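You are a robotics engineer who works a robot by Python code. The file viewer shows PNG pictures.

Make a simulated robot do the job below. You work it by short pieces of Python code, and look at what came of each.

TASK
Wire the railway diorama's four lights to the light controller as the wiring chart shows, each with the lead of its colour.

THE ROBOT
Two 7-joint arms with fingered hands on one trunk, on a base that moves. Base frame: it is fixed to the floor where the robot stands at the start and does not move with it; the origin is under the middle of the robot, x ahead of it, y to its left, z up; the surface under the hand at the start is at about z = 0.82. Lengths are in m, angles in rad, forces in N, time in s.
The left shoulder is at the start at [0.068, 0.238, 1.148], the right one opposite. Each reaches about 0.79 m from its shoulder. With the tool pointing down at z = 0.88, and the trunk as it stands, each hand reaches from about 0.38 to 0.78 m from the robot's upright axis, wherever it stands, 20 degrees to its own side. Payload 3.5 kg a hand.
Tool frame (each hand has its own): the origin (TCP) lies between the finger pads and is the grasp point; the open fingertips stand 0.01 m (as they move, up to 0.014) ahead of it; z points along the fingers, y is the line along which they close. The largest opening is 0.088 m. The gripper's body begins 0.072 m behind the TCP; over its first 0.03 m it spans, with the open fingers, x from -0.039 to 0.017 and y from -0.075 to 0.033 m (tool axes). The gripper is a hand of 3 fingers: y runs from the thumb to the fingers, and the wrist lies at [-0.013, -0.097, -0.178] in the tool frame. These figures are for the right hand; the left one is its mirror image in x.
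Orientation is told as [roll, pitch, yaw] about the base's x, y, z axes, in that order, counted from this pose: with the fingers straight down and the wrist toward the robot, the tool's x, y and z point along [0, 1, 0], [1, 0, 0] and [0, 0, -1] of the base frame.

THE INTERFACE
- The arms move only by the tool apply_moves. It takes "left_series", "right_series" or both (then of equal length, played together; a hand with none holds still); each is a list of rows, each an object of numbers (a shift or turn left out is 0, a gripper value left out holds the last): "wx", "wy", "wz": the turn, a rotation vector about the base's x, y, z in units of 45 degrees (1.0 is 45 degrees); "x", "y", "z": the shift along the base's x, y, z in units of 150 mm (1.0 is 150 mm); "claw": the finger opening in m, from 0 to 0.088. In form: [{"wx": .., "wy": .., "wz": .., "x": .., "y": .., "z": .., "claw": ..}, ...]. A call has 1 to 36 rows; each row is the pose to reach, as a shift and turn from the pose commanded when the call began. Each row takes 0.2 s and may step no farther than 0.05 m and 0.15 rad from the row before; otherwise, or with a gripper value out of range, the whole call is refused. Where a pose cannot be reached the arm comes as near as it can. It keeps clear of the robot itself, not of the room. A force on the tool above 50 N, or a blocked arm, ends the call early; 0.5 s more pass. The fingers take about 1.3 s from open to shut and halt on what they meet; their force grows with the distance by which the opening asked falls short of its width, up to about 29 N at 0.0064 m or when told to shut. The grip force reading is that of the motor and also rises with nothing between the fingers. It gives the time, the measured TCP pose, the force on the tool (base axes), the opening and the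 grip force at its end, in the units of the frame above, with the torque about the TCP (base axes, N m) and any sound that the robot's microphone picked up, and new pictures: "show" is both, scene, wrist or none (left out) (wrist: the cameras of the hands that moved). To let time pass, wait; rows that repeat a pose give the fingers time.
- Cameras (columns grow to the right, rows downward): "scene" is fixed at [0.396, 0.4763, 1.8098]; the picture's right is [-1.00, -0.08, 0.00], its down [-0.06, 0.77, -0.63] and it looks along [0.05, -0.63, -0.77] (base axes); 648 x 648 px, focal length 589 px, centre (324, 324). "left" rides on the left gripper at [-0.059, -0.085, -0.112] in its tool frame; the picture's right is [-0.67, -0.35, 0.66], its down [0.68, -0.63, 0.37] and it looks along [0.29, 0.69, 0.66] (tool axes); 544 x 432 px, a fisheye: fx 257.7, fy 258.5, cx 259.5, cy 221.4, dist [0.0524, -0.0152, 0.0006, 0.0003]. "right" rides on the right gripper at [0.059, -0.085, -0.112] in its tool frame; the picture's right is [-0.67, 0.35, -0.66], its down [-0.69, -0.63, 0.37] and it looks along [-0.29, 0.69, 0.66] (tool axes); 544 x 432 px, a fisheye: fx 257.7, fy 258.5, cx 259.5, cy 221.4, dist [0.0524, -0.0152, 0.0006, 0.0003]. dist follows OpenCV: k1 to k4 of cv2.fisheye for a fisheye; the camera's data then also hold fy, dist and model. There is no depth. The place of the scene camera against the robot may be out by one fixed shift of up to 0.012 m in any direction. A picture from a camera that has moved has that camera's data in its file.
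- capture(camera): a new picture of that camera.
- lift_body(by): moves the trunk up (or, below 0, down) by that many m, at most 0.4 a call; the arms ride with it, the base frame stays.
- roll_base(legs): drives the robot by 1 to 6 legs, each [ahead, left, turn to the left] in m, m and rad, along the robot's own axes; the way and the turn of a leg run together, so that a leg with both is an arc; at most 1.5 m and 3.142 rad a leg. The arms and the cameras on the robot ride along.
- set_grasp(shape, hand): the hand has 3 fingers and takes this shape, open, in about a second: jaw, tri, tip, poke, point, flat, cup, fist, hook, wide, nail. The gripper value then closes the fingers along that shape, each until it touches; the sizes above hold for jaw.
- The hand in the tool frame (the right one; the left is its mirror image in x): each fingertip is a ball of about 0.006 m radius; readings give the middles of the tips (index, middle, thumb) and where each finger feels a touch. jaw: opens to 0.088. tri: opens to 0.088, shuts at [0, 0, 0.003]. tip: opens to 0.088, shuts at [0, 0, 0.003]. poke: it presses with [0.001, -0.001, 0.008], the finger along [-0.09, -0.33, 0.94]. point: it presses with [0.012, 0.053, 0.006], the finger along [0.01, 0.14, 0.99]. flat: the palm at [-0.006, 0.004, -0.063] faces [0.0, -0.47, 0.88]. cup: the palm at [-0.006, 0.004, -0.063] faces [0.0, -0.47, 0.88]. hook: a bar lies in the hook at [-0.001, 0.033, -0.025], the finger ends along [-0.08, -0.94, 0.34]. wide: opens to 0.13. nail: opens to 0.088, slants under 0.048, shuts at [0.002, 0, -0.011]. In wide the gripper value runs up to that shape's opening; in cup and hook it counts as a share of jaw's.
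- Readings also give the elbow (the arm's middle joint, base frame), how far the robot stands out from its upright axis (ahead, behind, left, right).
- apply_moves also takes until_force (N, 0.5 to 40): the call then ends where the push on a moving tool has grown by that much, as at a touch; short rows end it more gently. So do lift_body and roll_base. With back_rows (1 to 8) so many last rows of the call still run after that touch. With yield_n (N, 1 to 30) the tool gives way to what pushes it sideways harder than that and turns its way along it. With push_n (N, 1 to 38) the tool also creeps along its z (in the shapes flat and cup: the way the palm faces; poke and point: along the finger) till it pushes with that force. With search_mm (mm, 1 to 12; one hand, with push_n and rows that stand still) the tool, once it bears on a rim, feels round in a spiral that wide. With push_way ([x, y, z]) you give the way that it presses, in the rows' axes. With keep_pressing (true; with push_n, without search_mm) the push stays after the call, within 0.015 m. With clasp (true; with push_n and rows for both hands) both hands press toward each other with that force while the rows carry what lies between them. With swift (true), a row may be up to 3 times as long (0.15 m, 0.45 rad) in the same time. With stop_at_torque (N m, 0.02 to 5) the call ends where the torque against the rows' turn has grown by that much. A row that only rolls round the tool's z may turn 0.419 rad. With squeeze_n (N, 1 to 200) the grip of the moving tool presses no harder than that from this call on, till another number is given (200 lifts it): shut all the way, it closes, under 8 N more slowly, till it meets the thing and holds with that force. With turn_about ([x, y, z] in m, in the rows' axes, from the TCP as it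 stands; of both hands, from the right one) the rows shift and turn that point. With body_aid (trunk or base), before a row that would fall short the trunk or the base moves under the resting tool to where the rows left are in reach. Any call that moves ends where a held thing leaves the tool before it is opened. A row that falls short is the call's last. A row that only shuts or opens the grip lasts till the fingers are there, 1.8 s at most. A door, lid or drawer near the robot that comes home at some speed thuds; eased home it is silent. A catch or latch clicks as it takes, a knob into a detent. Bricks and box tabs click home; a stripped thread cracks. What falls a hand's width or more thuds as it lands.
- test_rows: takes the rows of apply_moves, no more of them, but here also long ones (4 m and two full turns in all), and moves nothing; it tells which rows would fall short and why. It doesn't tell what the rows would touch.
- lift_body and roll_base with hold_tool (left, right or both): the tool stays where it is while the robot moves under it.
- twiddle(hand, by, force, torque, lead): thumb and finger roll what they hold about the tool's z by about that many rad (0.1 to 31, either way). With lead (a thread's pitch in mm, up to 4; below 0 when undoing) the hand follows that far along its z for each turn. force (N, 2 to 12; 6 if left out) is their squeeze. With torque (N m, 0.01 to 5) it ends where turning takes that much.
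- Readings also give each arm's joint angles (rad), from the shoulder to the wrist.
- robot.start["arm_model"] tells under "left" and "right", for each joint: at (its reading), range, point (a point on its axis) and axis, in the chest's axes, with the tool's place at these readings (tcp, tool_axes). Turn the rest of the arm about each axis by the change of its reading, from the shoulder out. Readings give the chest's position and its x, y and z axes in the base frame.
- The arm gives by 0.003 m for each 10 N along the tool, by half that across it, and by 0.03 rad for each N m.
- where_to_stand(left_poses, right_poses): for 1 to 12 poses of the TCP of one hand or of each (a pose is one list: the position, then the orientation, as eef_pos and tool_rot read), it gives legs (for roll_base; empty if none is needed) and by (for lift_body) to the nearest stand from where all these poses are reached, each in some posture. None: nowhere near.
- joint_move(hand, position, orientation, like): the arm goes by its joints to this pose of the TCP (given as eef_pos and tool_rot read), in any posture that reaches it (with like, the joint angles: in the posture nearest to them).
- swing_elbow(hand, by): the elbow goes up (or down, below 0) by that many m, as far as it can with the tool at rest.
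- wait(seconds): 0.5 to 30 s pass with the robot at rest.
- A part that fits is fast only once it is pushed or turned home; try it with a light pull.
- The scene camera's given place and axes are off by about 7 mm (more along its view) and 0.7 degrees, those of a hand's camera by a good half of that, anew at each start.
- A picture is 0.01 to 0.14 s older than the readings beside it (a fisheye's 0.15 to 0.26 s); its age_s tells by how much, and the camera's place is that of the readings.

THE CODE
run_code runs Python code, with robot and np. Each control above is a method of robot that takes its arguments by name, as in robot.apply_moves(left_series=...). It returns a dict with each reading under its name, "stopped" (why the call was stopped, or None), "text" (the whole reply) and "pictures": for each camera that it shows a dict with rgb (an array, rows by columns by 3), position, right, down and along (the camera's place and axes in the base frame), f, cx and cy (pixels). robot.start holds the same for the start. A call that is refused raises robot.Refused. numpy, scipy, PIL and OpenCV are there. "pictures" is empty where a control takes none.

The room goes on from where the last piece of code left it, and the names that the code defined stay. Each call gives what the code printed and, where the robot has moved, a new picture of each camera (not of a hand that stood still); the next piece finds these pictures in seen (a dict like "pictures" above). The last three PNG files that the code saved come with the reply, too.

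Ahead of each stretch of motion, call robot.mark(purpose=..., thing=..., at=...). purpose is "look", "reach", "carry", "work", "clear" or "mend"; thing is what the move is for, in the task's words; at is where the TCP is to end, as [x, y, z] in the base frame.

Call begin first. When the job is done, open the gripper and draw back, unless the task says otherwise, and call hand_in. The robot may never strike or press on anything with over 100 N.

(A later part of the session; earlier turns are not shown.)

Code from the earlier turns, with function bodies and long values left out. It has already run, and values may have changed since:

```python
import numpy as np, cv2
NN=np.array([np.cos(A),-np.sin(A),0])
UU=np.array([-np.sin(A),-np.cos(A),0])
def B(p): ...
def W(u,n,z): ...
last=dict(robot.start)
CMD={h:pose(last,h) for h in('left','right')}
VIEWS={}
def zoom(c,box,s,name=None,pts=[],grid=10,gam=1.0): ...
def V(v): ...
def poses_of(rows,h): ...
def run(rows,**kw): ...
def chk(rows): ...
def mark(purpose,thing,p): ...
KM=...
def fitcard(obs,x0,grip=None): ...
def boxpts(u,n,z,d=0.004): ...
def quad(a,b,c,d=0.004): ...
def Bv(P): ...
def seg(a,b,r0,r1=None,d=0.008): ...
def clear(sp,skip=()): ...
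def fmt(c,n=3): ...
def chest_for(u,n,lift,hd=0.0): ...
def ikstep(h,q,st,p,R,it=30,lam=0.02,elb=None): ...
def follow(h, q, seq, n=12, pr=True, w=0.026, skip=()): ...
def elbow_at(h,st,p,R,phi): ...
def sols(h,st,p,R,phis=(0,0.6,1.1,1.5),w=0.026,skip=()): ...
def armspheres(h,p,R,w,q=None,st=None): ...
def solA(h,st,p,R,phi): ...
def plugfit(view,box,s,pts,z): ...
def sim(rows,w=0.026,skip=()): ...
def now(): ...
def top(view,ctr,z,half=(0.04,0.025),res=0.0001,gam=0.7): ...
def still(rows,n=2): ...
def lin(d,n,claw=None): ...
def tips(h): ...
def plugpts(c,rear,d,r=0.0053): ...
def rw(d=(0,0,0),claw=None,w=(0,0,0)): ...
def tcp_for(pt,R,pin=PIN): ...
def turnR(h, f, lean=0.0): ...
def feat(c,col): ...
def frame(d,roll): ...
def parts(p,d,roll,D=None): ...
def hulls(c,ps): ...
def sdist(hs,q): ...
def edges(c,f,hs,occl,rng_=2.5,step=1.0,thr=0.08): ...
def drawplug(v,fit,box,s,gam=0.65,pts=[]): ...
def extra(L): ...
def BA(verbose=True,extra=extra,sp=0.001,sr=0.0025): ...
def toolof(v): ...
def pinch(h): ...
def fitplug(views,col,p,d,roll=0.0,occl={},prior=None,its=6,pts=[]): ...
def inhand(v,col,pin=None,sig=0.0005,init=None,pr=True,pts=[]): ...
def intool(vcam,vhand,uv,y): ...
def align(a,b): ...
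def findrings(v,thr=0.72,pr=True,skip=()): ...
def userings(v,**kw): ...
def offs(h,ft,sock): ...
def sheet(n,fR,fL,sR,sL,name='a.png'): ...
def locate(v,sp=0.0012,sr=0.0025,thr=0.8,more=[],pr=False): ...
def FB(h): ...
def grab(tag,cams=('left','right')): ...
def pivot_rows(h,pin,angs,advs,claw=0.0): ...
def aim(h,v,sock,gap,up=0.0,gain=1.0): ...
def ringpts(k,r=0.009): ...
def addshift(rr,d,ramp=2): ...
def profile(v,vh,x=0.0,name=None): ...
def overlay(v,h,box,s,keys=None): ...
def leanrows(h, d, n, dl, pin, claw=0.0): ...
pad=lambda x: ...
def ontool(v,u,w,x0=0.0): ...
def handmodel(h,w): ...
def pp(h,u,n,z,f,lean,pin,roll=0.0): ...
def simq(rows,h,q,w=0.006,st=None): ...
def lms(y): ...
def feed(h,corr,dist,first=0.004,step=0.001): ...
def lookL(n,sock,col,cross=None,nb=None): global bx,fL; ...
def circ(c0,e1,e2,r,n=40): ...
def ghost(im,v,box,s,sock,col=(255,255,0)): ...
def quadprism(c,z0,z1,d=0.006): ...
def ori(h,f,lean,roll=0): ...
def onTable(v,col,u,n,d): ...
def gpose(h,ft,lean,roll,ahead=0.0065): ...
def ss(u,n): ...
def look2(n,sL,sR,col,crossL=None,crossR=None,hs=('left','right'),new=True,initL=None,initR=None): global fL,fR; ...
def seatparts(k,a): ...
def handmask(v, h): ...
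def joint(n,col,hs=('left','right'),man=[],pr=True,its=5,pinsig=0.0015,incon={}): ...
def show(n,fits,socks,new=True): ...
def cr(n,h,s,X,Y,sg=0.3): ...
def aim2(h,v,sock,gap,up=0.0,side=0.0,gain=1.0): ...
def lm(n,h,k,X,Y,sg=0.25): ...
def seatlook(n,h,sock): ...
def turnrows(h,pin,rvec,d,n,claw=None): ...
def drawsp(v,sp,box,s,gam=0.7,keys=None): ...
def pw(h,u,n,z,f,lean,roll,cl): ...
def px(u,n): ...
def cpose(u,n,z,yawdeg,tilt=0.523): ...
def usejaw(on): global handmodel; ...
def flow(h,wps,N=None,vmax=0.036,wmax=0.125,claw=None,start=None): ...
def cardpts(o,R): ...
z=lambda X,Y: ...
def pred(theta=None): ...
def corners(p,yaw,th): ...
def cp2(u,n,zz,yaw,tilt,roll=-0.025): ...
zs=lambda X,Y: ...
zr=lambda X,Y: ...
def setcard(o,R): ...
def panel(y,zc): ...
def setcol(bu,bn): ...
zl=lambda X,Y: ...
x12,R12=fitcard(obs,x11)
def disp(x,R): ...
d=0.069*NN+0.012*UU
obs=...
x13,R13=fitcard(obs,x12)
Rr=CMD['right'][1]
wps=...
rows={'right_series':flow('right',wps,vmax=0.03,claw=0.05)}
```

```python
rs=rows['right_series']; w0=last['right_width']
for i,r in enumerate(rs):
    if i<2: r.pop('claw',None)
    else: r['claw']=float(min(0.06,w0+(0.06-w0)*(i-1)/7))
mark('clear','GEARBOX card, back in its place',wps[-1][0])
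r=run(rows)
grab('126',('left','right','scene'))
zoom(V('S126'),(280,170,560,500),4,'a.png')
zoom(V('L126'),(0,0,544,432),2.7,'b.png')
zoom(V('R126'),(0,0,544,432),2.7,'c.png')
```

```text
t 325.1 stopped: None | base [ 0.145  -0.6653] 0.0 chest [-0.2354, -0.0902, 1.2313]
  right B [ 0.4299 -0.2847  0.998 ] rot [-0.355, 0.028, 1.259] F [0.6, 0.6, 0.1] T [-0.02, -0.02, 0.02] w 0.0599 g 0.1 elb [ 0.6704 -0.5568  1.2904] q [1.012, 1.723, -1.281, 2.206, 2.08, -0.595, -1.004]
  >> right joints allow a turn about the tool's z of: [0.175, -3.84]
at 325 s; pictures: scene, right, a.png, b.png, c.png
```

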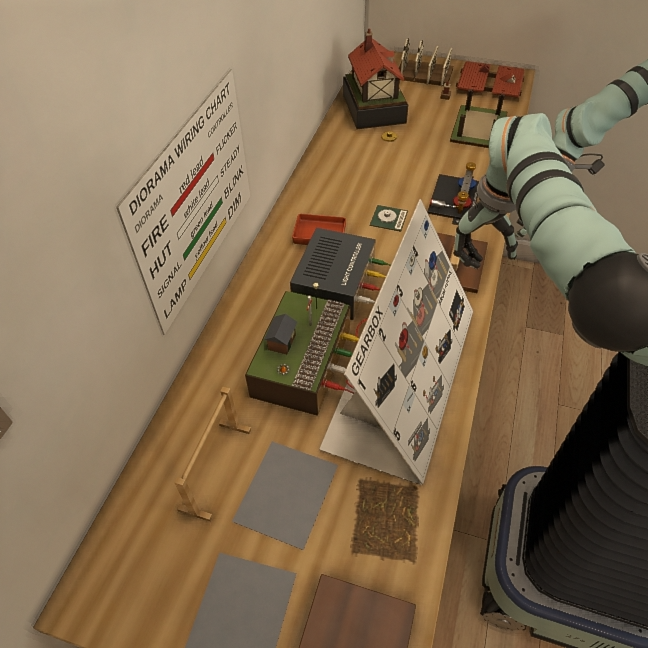

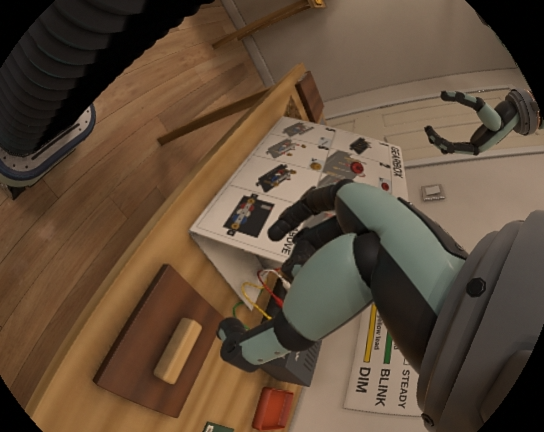

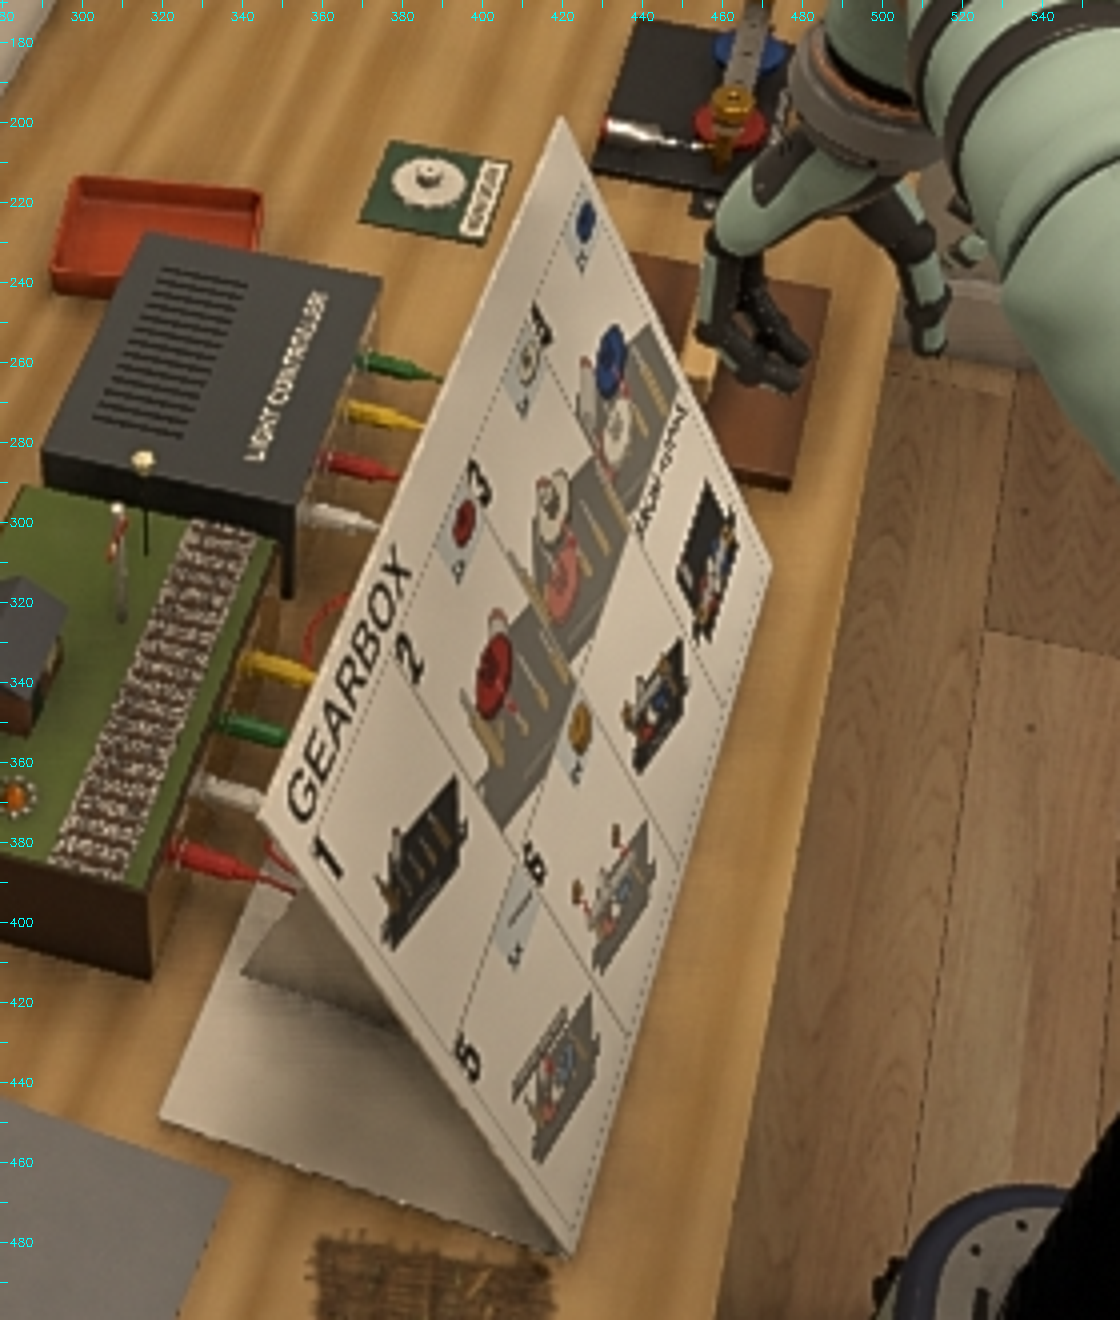

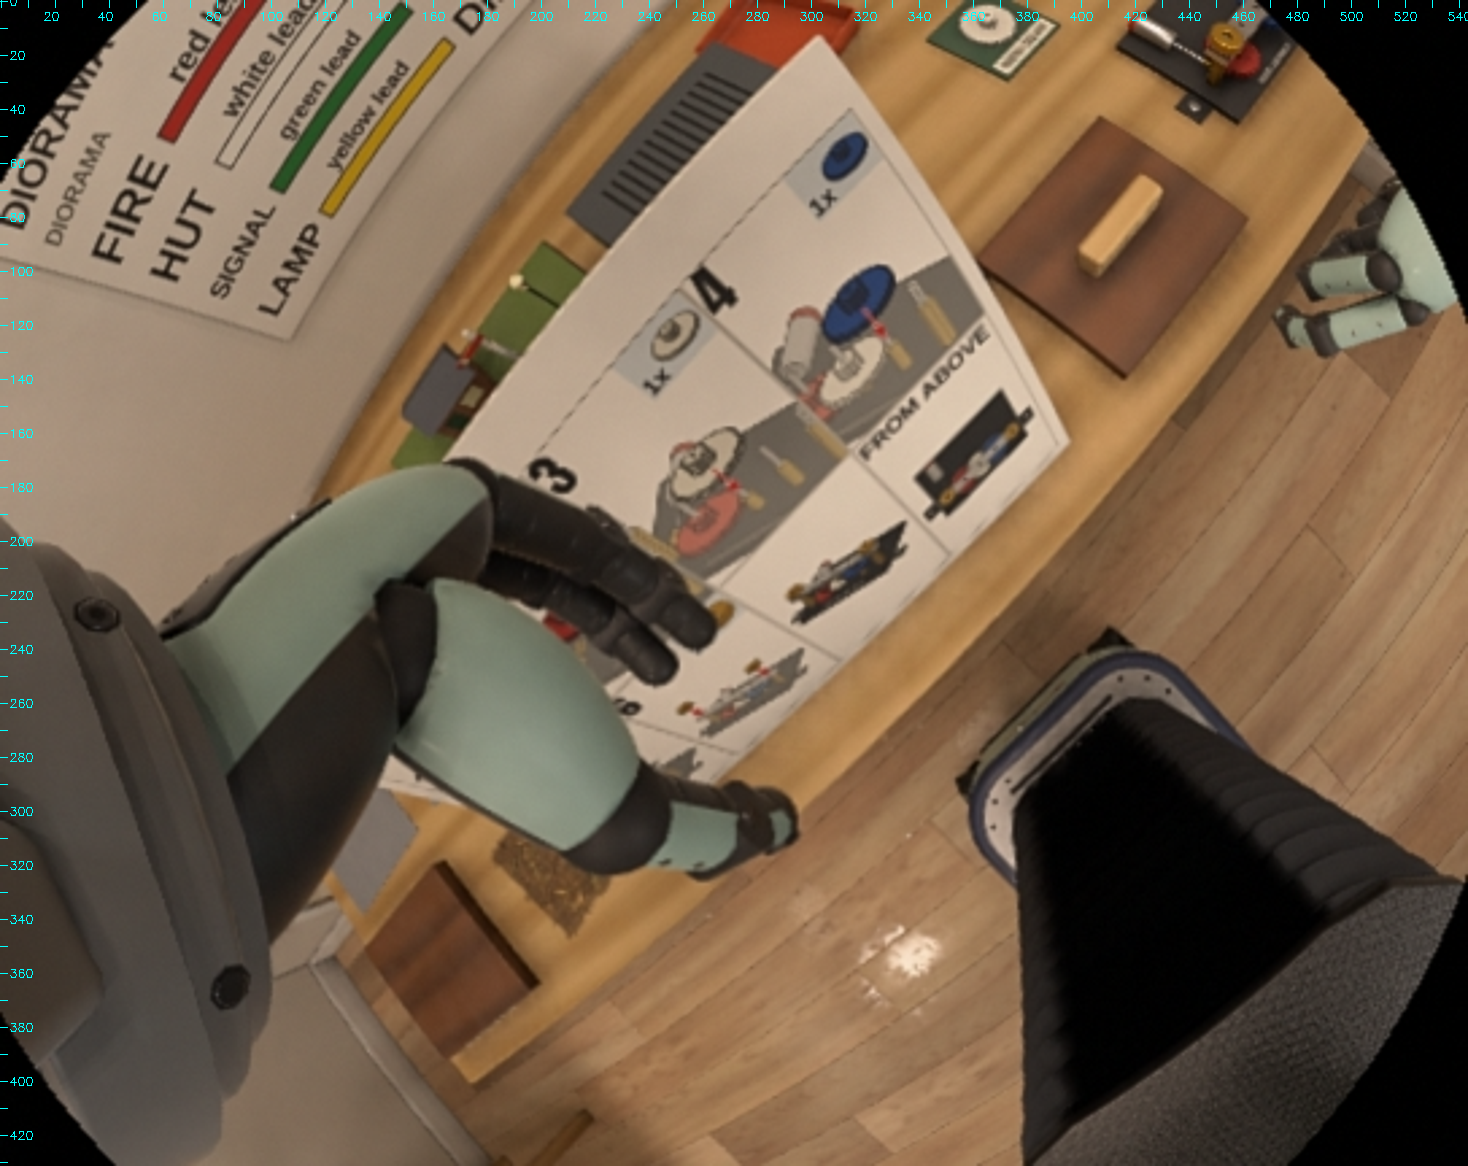

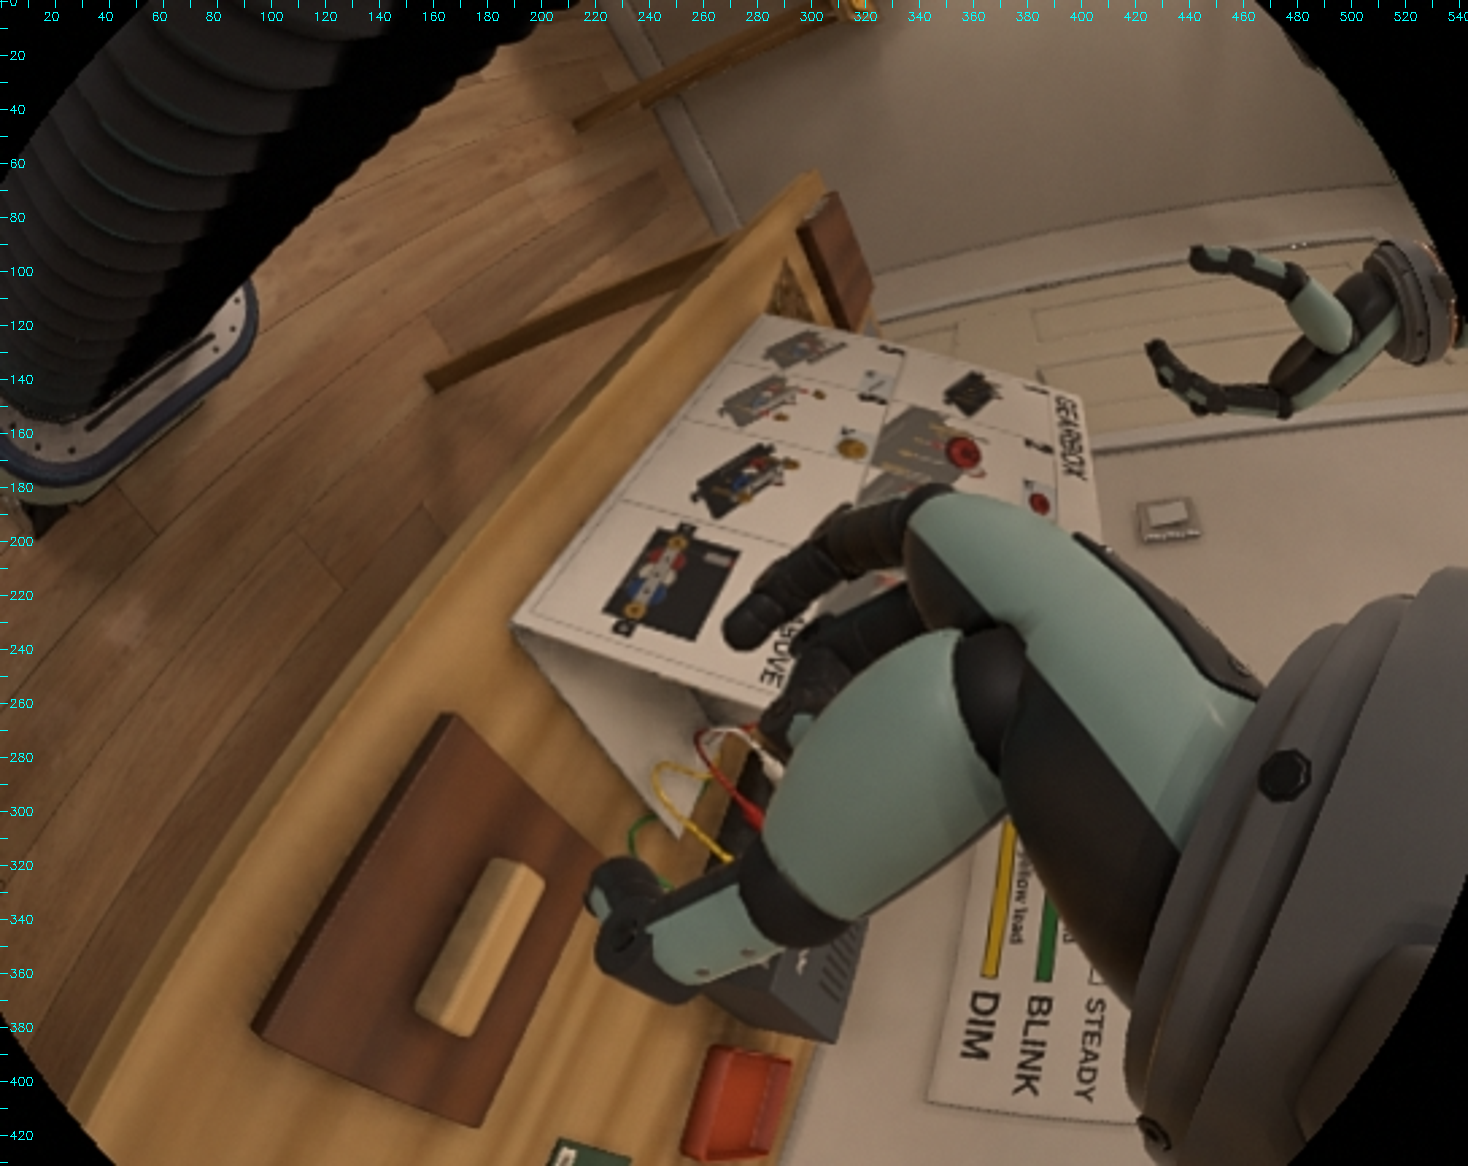

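```python
r=robot.wait(seconds=3)
grab('127',('left','right','scene'))
print([k for k in VIEWS if k.startswith('S')])
from PIL import Image
import cv2
def g(v): return np.asarray(V(v)['rgb'])
a=cv2.cvtColor(g('S126'),cv2.COLOR_RGB2GRAY).astype(np.float32); b=cv2.cvtColor(g('S127'),cv2.COLOR_RGB2GRAY).astype(np.float32)
print('card shift px',cv2.phaseCorrelate(a[300:460,370:450],b[300:460,370:450]))
a=cv2.cvtColor(g('L126'),cv2.COLOR_RGB2GRAY).astype(np.float32); b=cv2.cvtColor(g('L127'),cv2.COLOR_RGB2GRAY).astype(np.float32)
print('card shift px L',cv2.phaseCorrelate(a[60:200,250:370],b[60:200,250:370]))
s0=np.asarray(robot.start['pictures']['scene']['rgb'])
Image.fromarray(np.hstack([s0,g('S127')])).resize((1944,972),Image.LANCZOS).save('a.png')
ks=[k for k in VIEWS if k.startswith('S')][-12:]
tiles=[cv2.resize(g(k)[245:405,310:400],None,fx=3.5,fy=3.5,interpolation=cv2.INTER_CUBIC) for k in ks]
for t,k in zip(tiles,ks): cv2.putText(t,k,(5,20),0,0.7,(0,255,255),2)
Image.fromarray(np.vstack([np.hstack(tiles[:6]),np.hstack(tiles[6:])])).save('b.png')
```

```text
['S0', 'S1', 'S2', 'S3', 'S4', 'S5', 'S6', 'S7', 'S8', 'S9', 'S10', 'S11', 'S12', 'S13', 'S14', 'S15', 'S16', 'S17', 'S18', 'S19', 'S20', 'S21', 'S22', 'S35', 'S36', 'S39', 'S44', 'S55', 'S65', 'S67', 'S68', 'S76', 'S89', 'S90', 'S91', 'S92', 'S93', 'S98', 'S108', 'S111', 'S112', 'S113', 'S114', 'S115', 'S116', 'S117', 'S118', 'S119', 'S120', 'S121', 'S122', 'S123', 'S124', 'S125', 'S126', 'S127']
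card shift px ((0.0079721522613454, -0.010298512700956053), 0.9987322677485645)
card shift px L ((-0.1091877277288944, 0.055367091756977516), 1.0070247871456324)
at 328 s; pictures: scene, a.png, b.png
```

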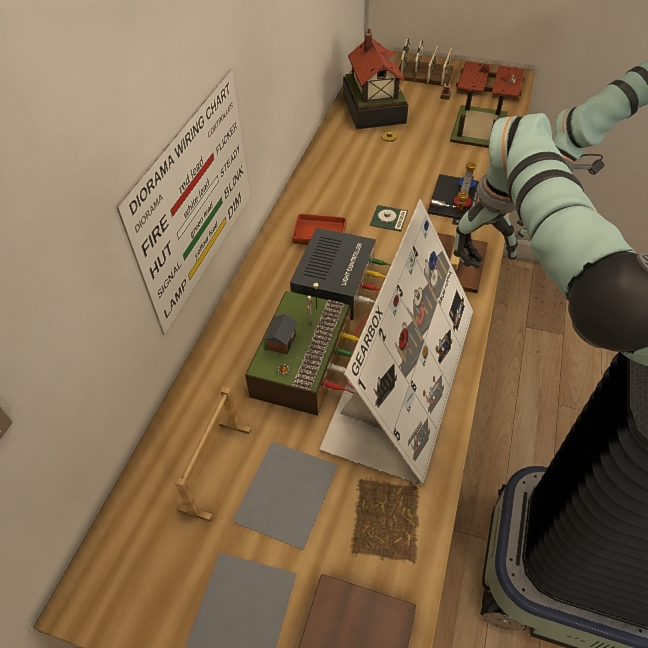

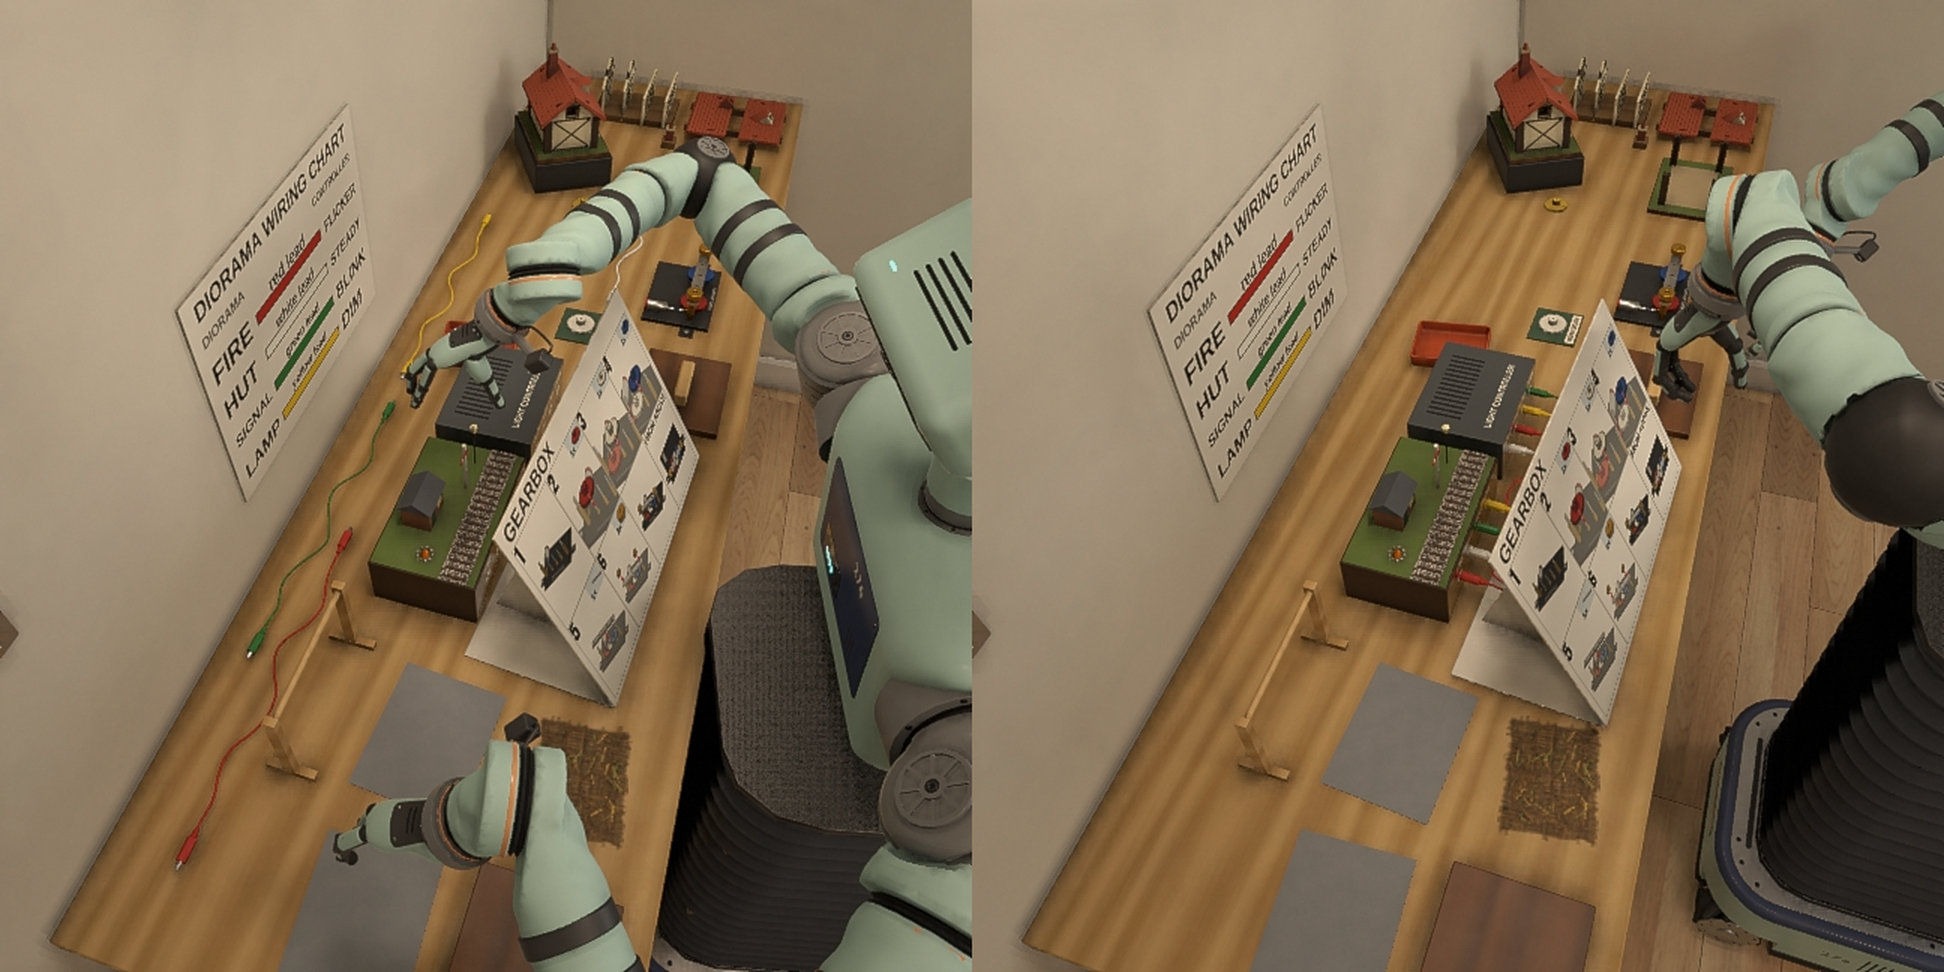

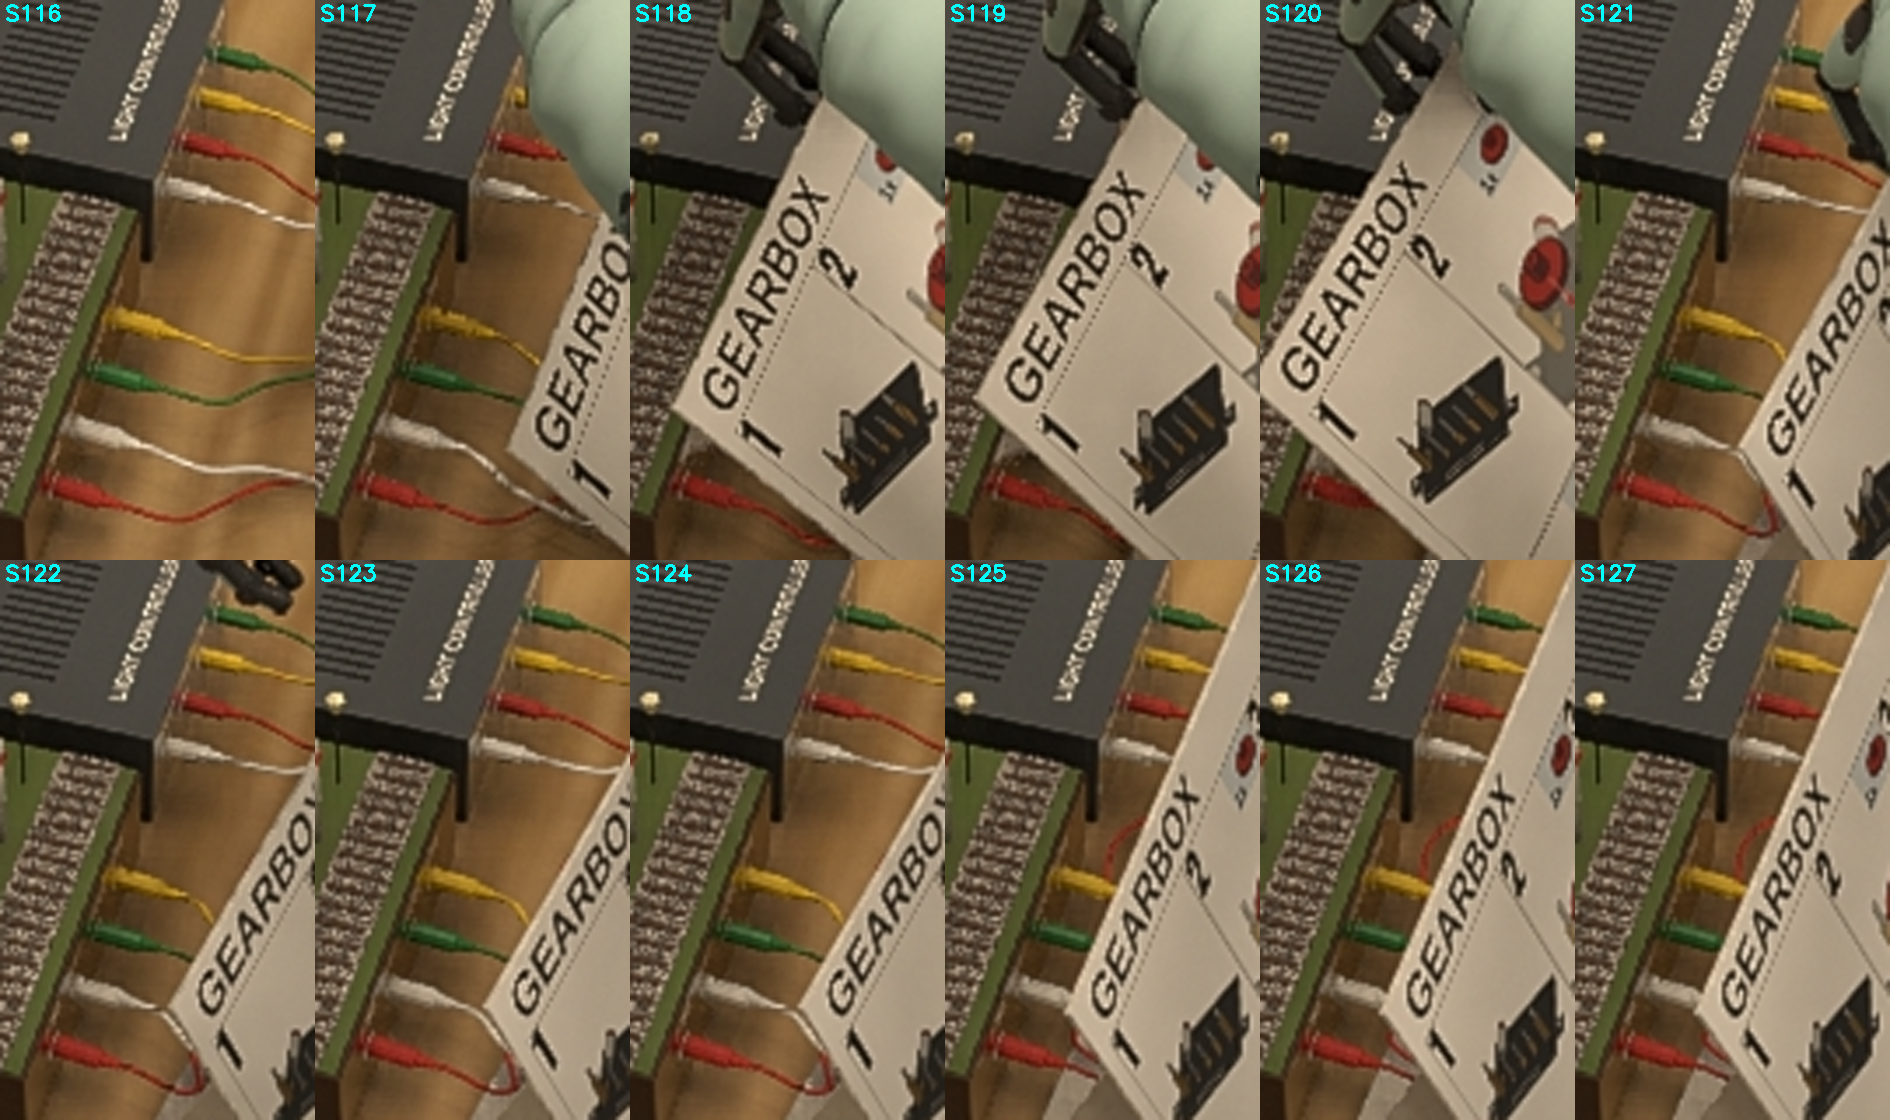

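Request:
hand_in()

```text
Handed in.
```

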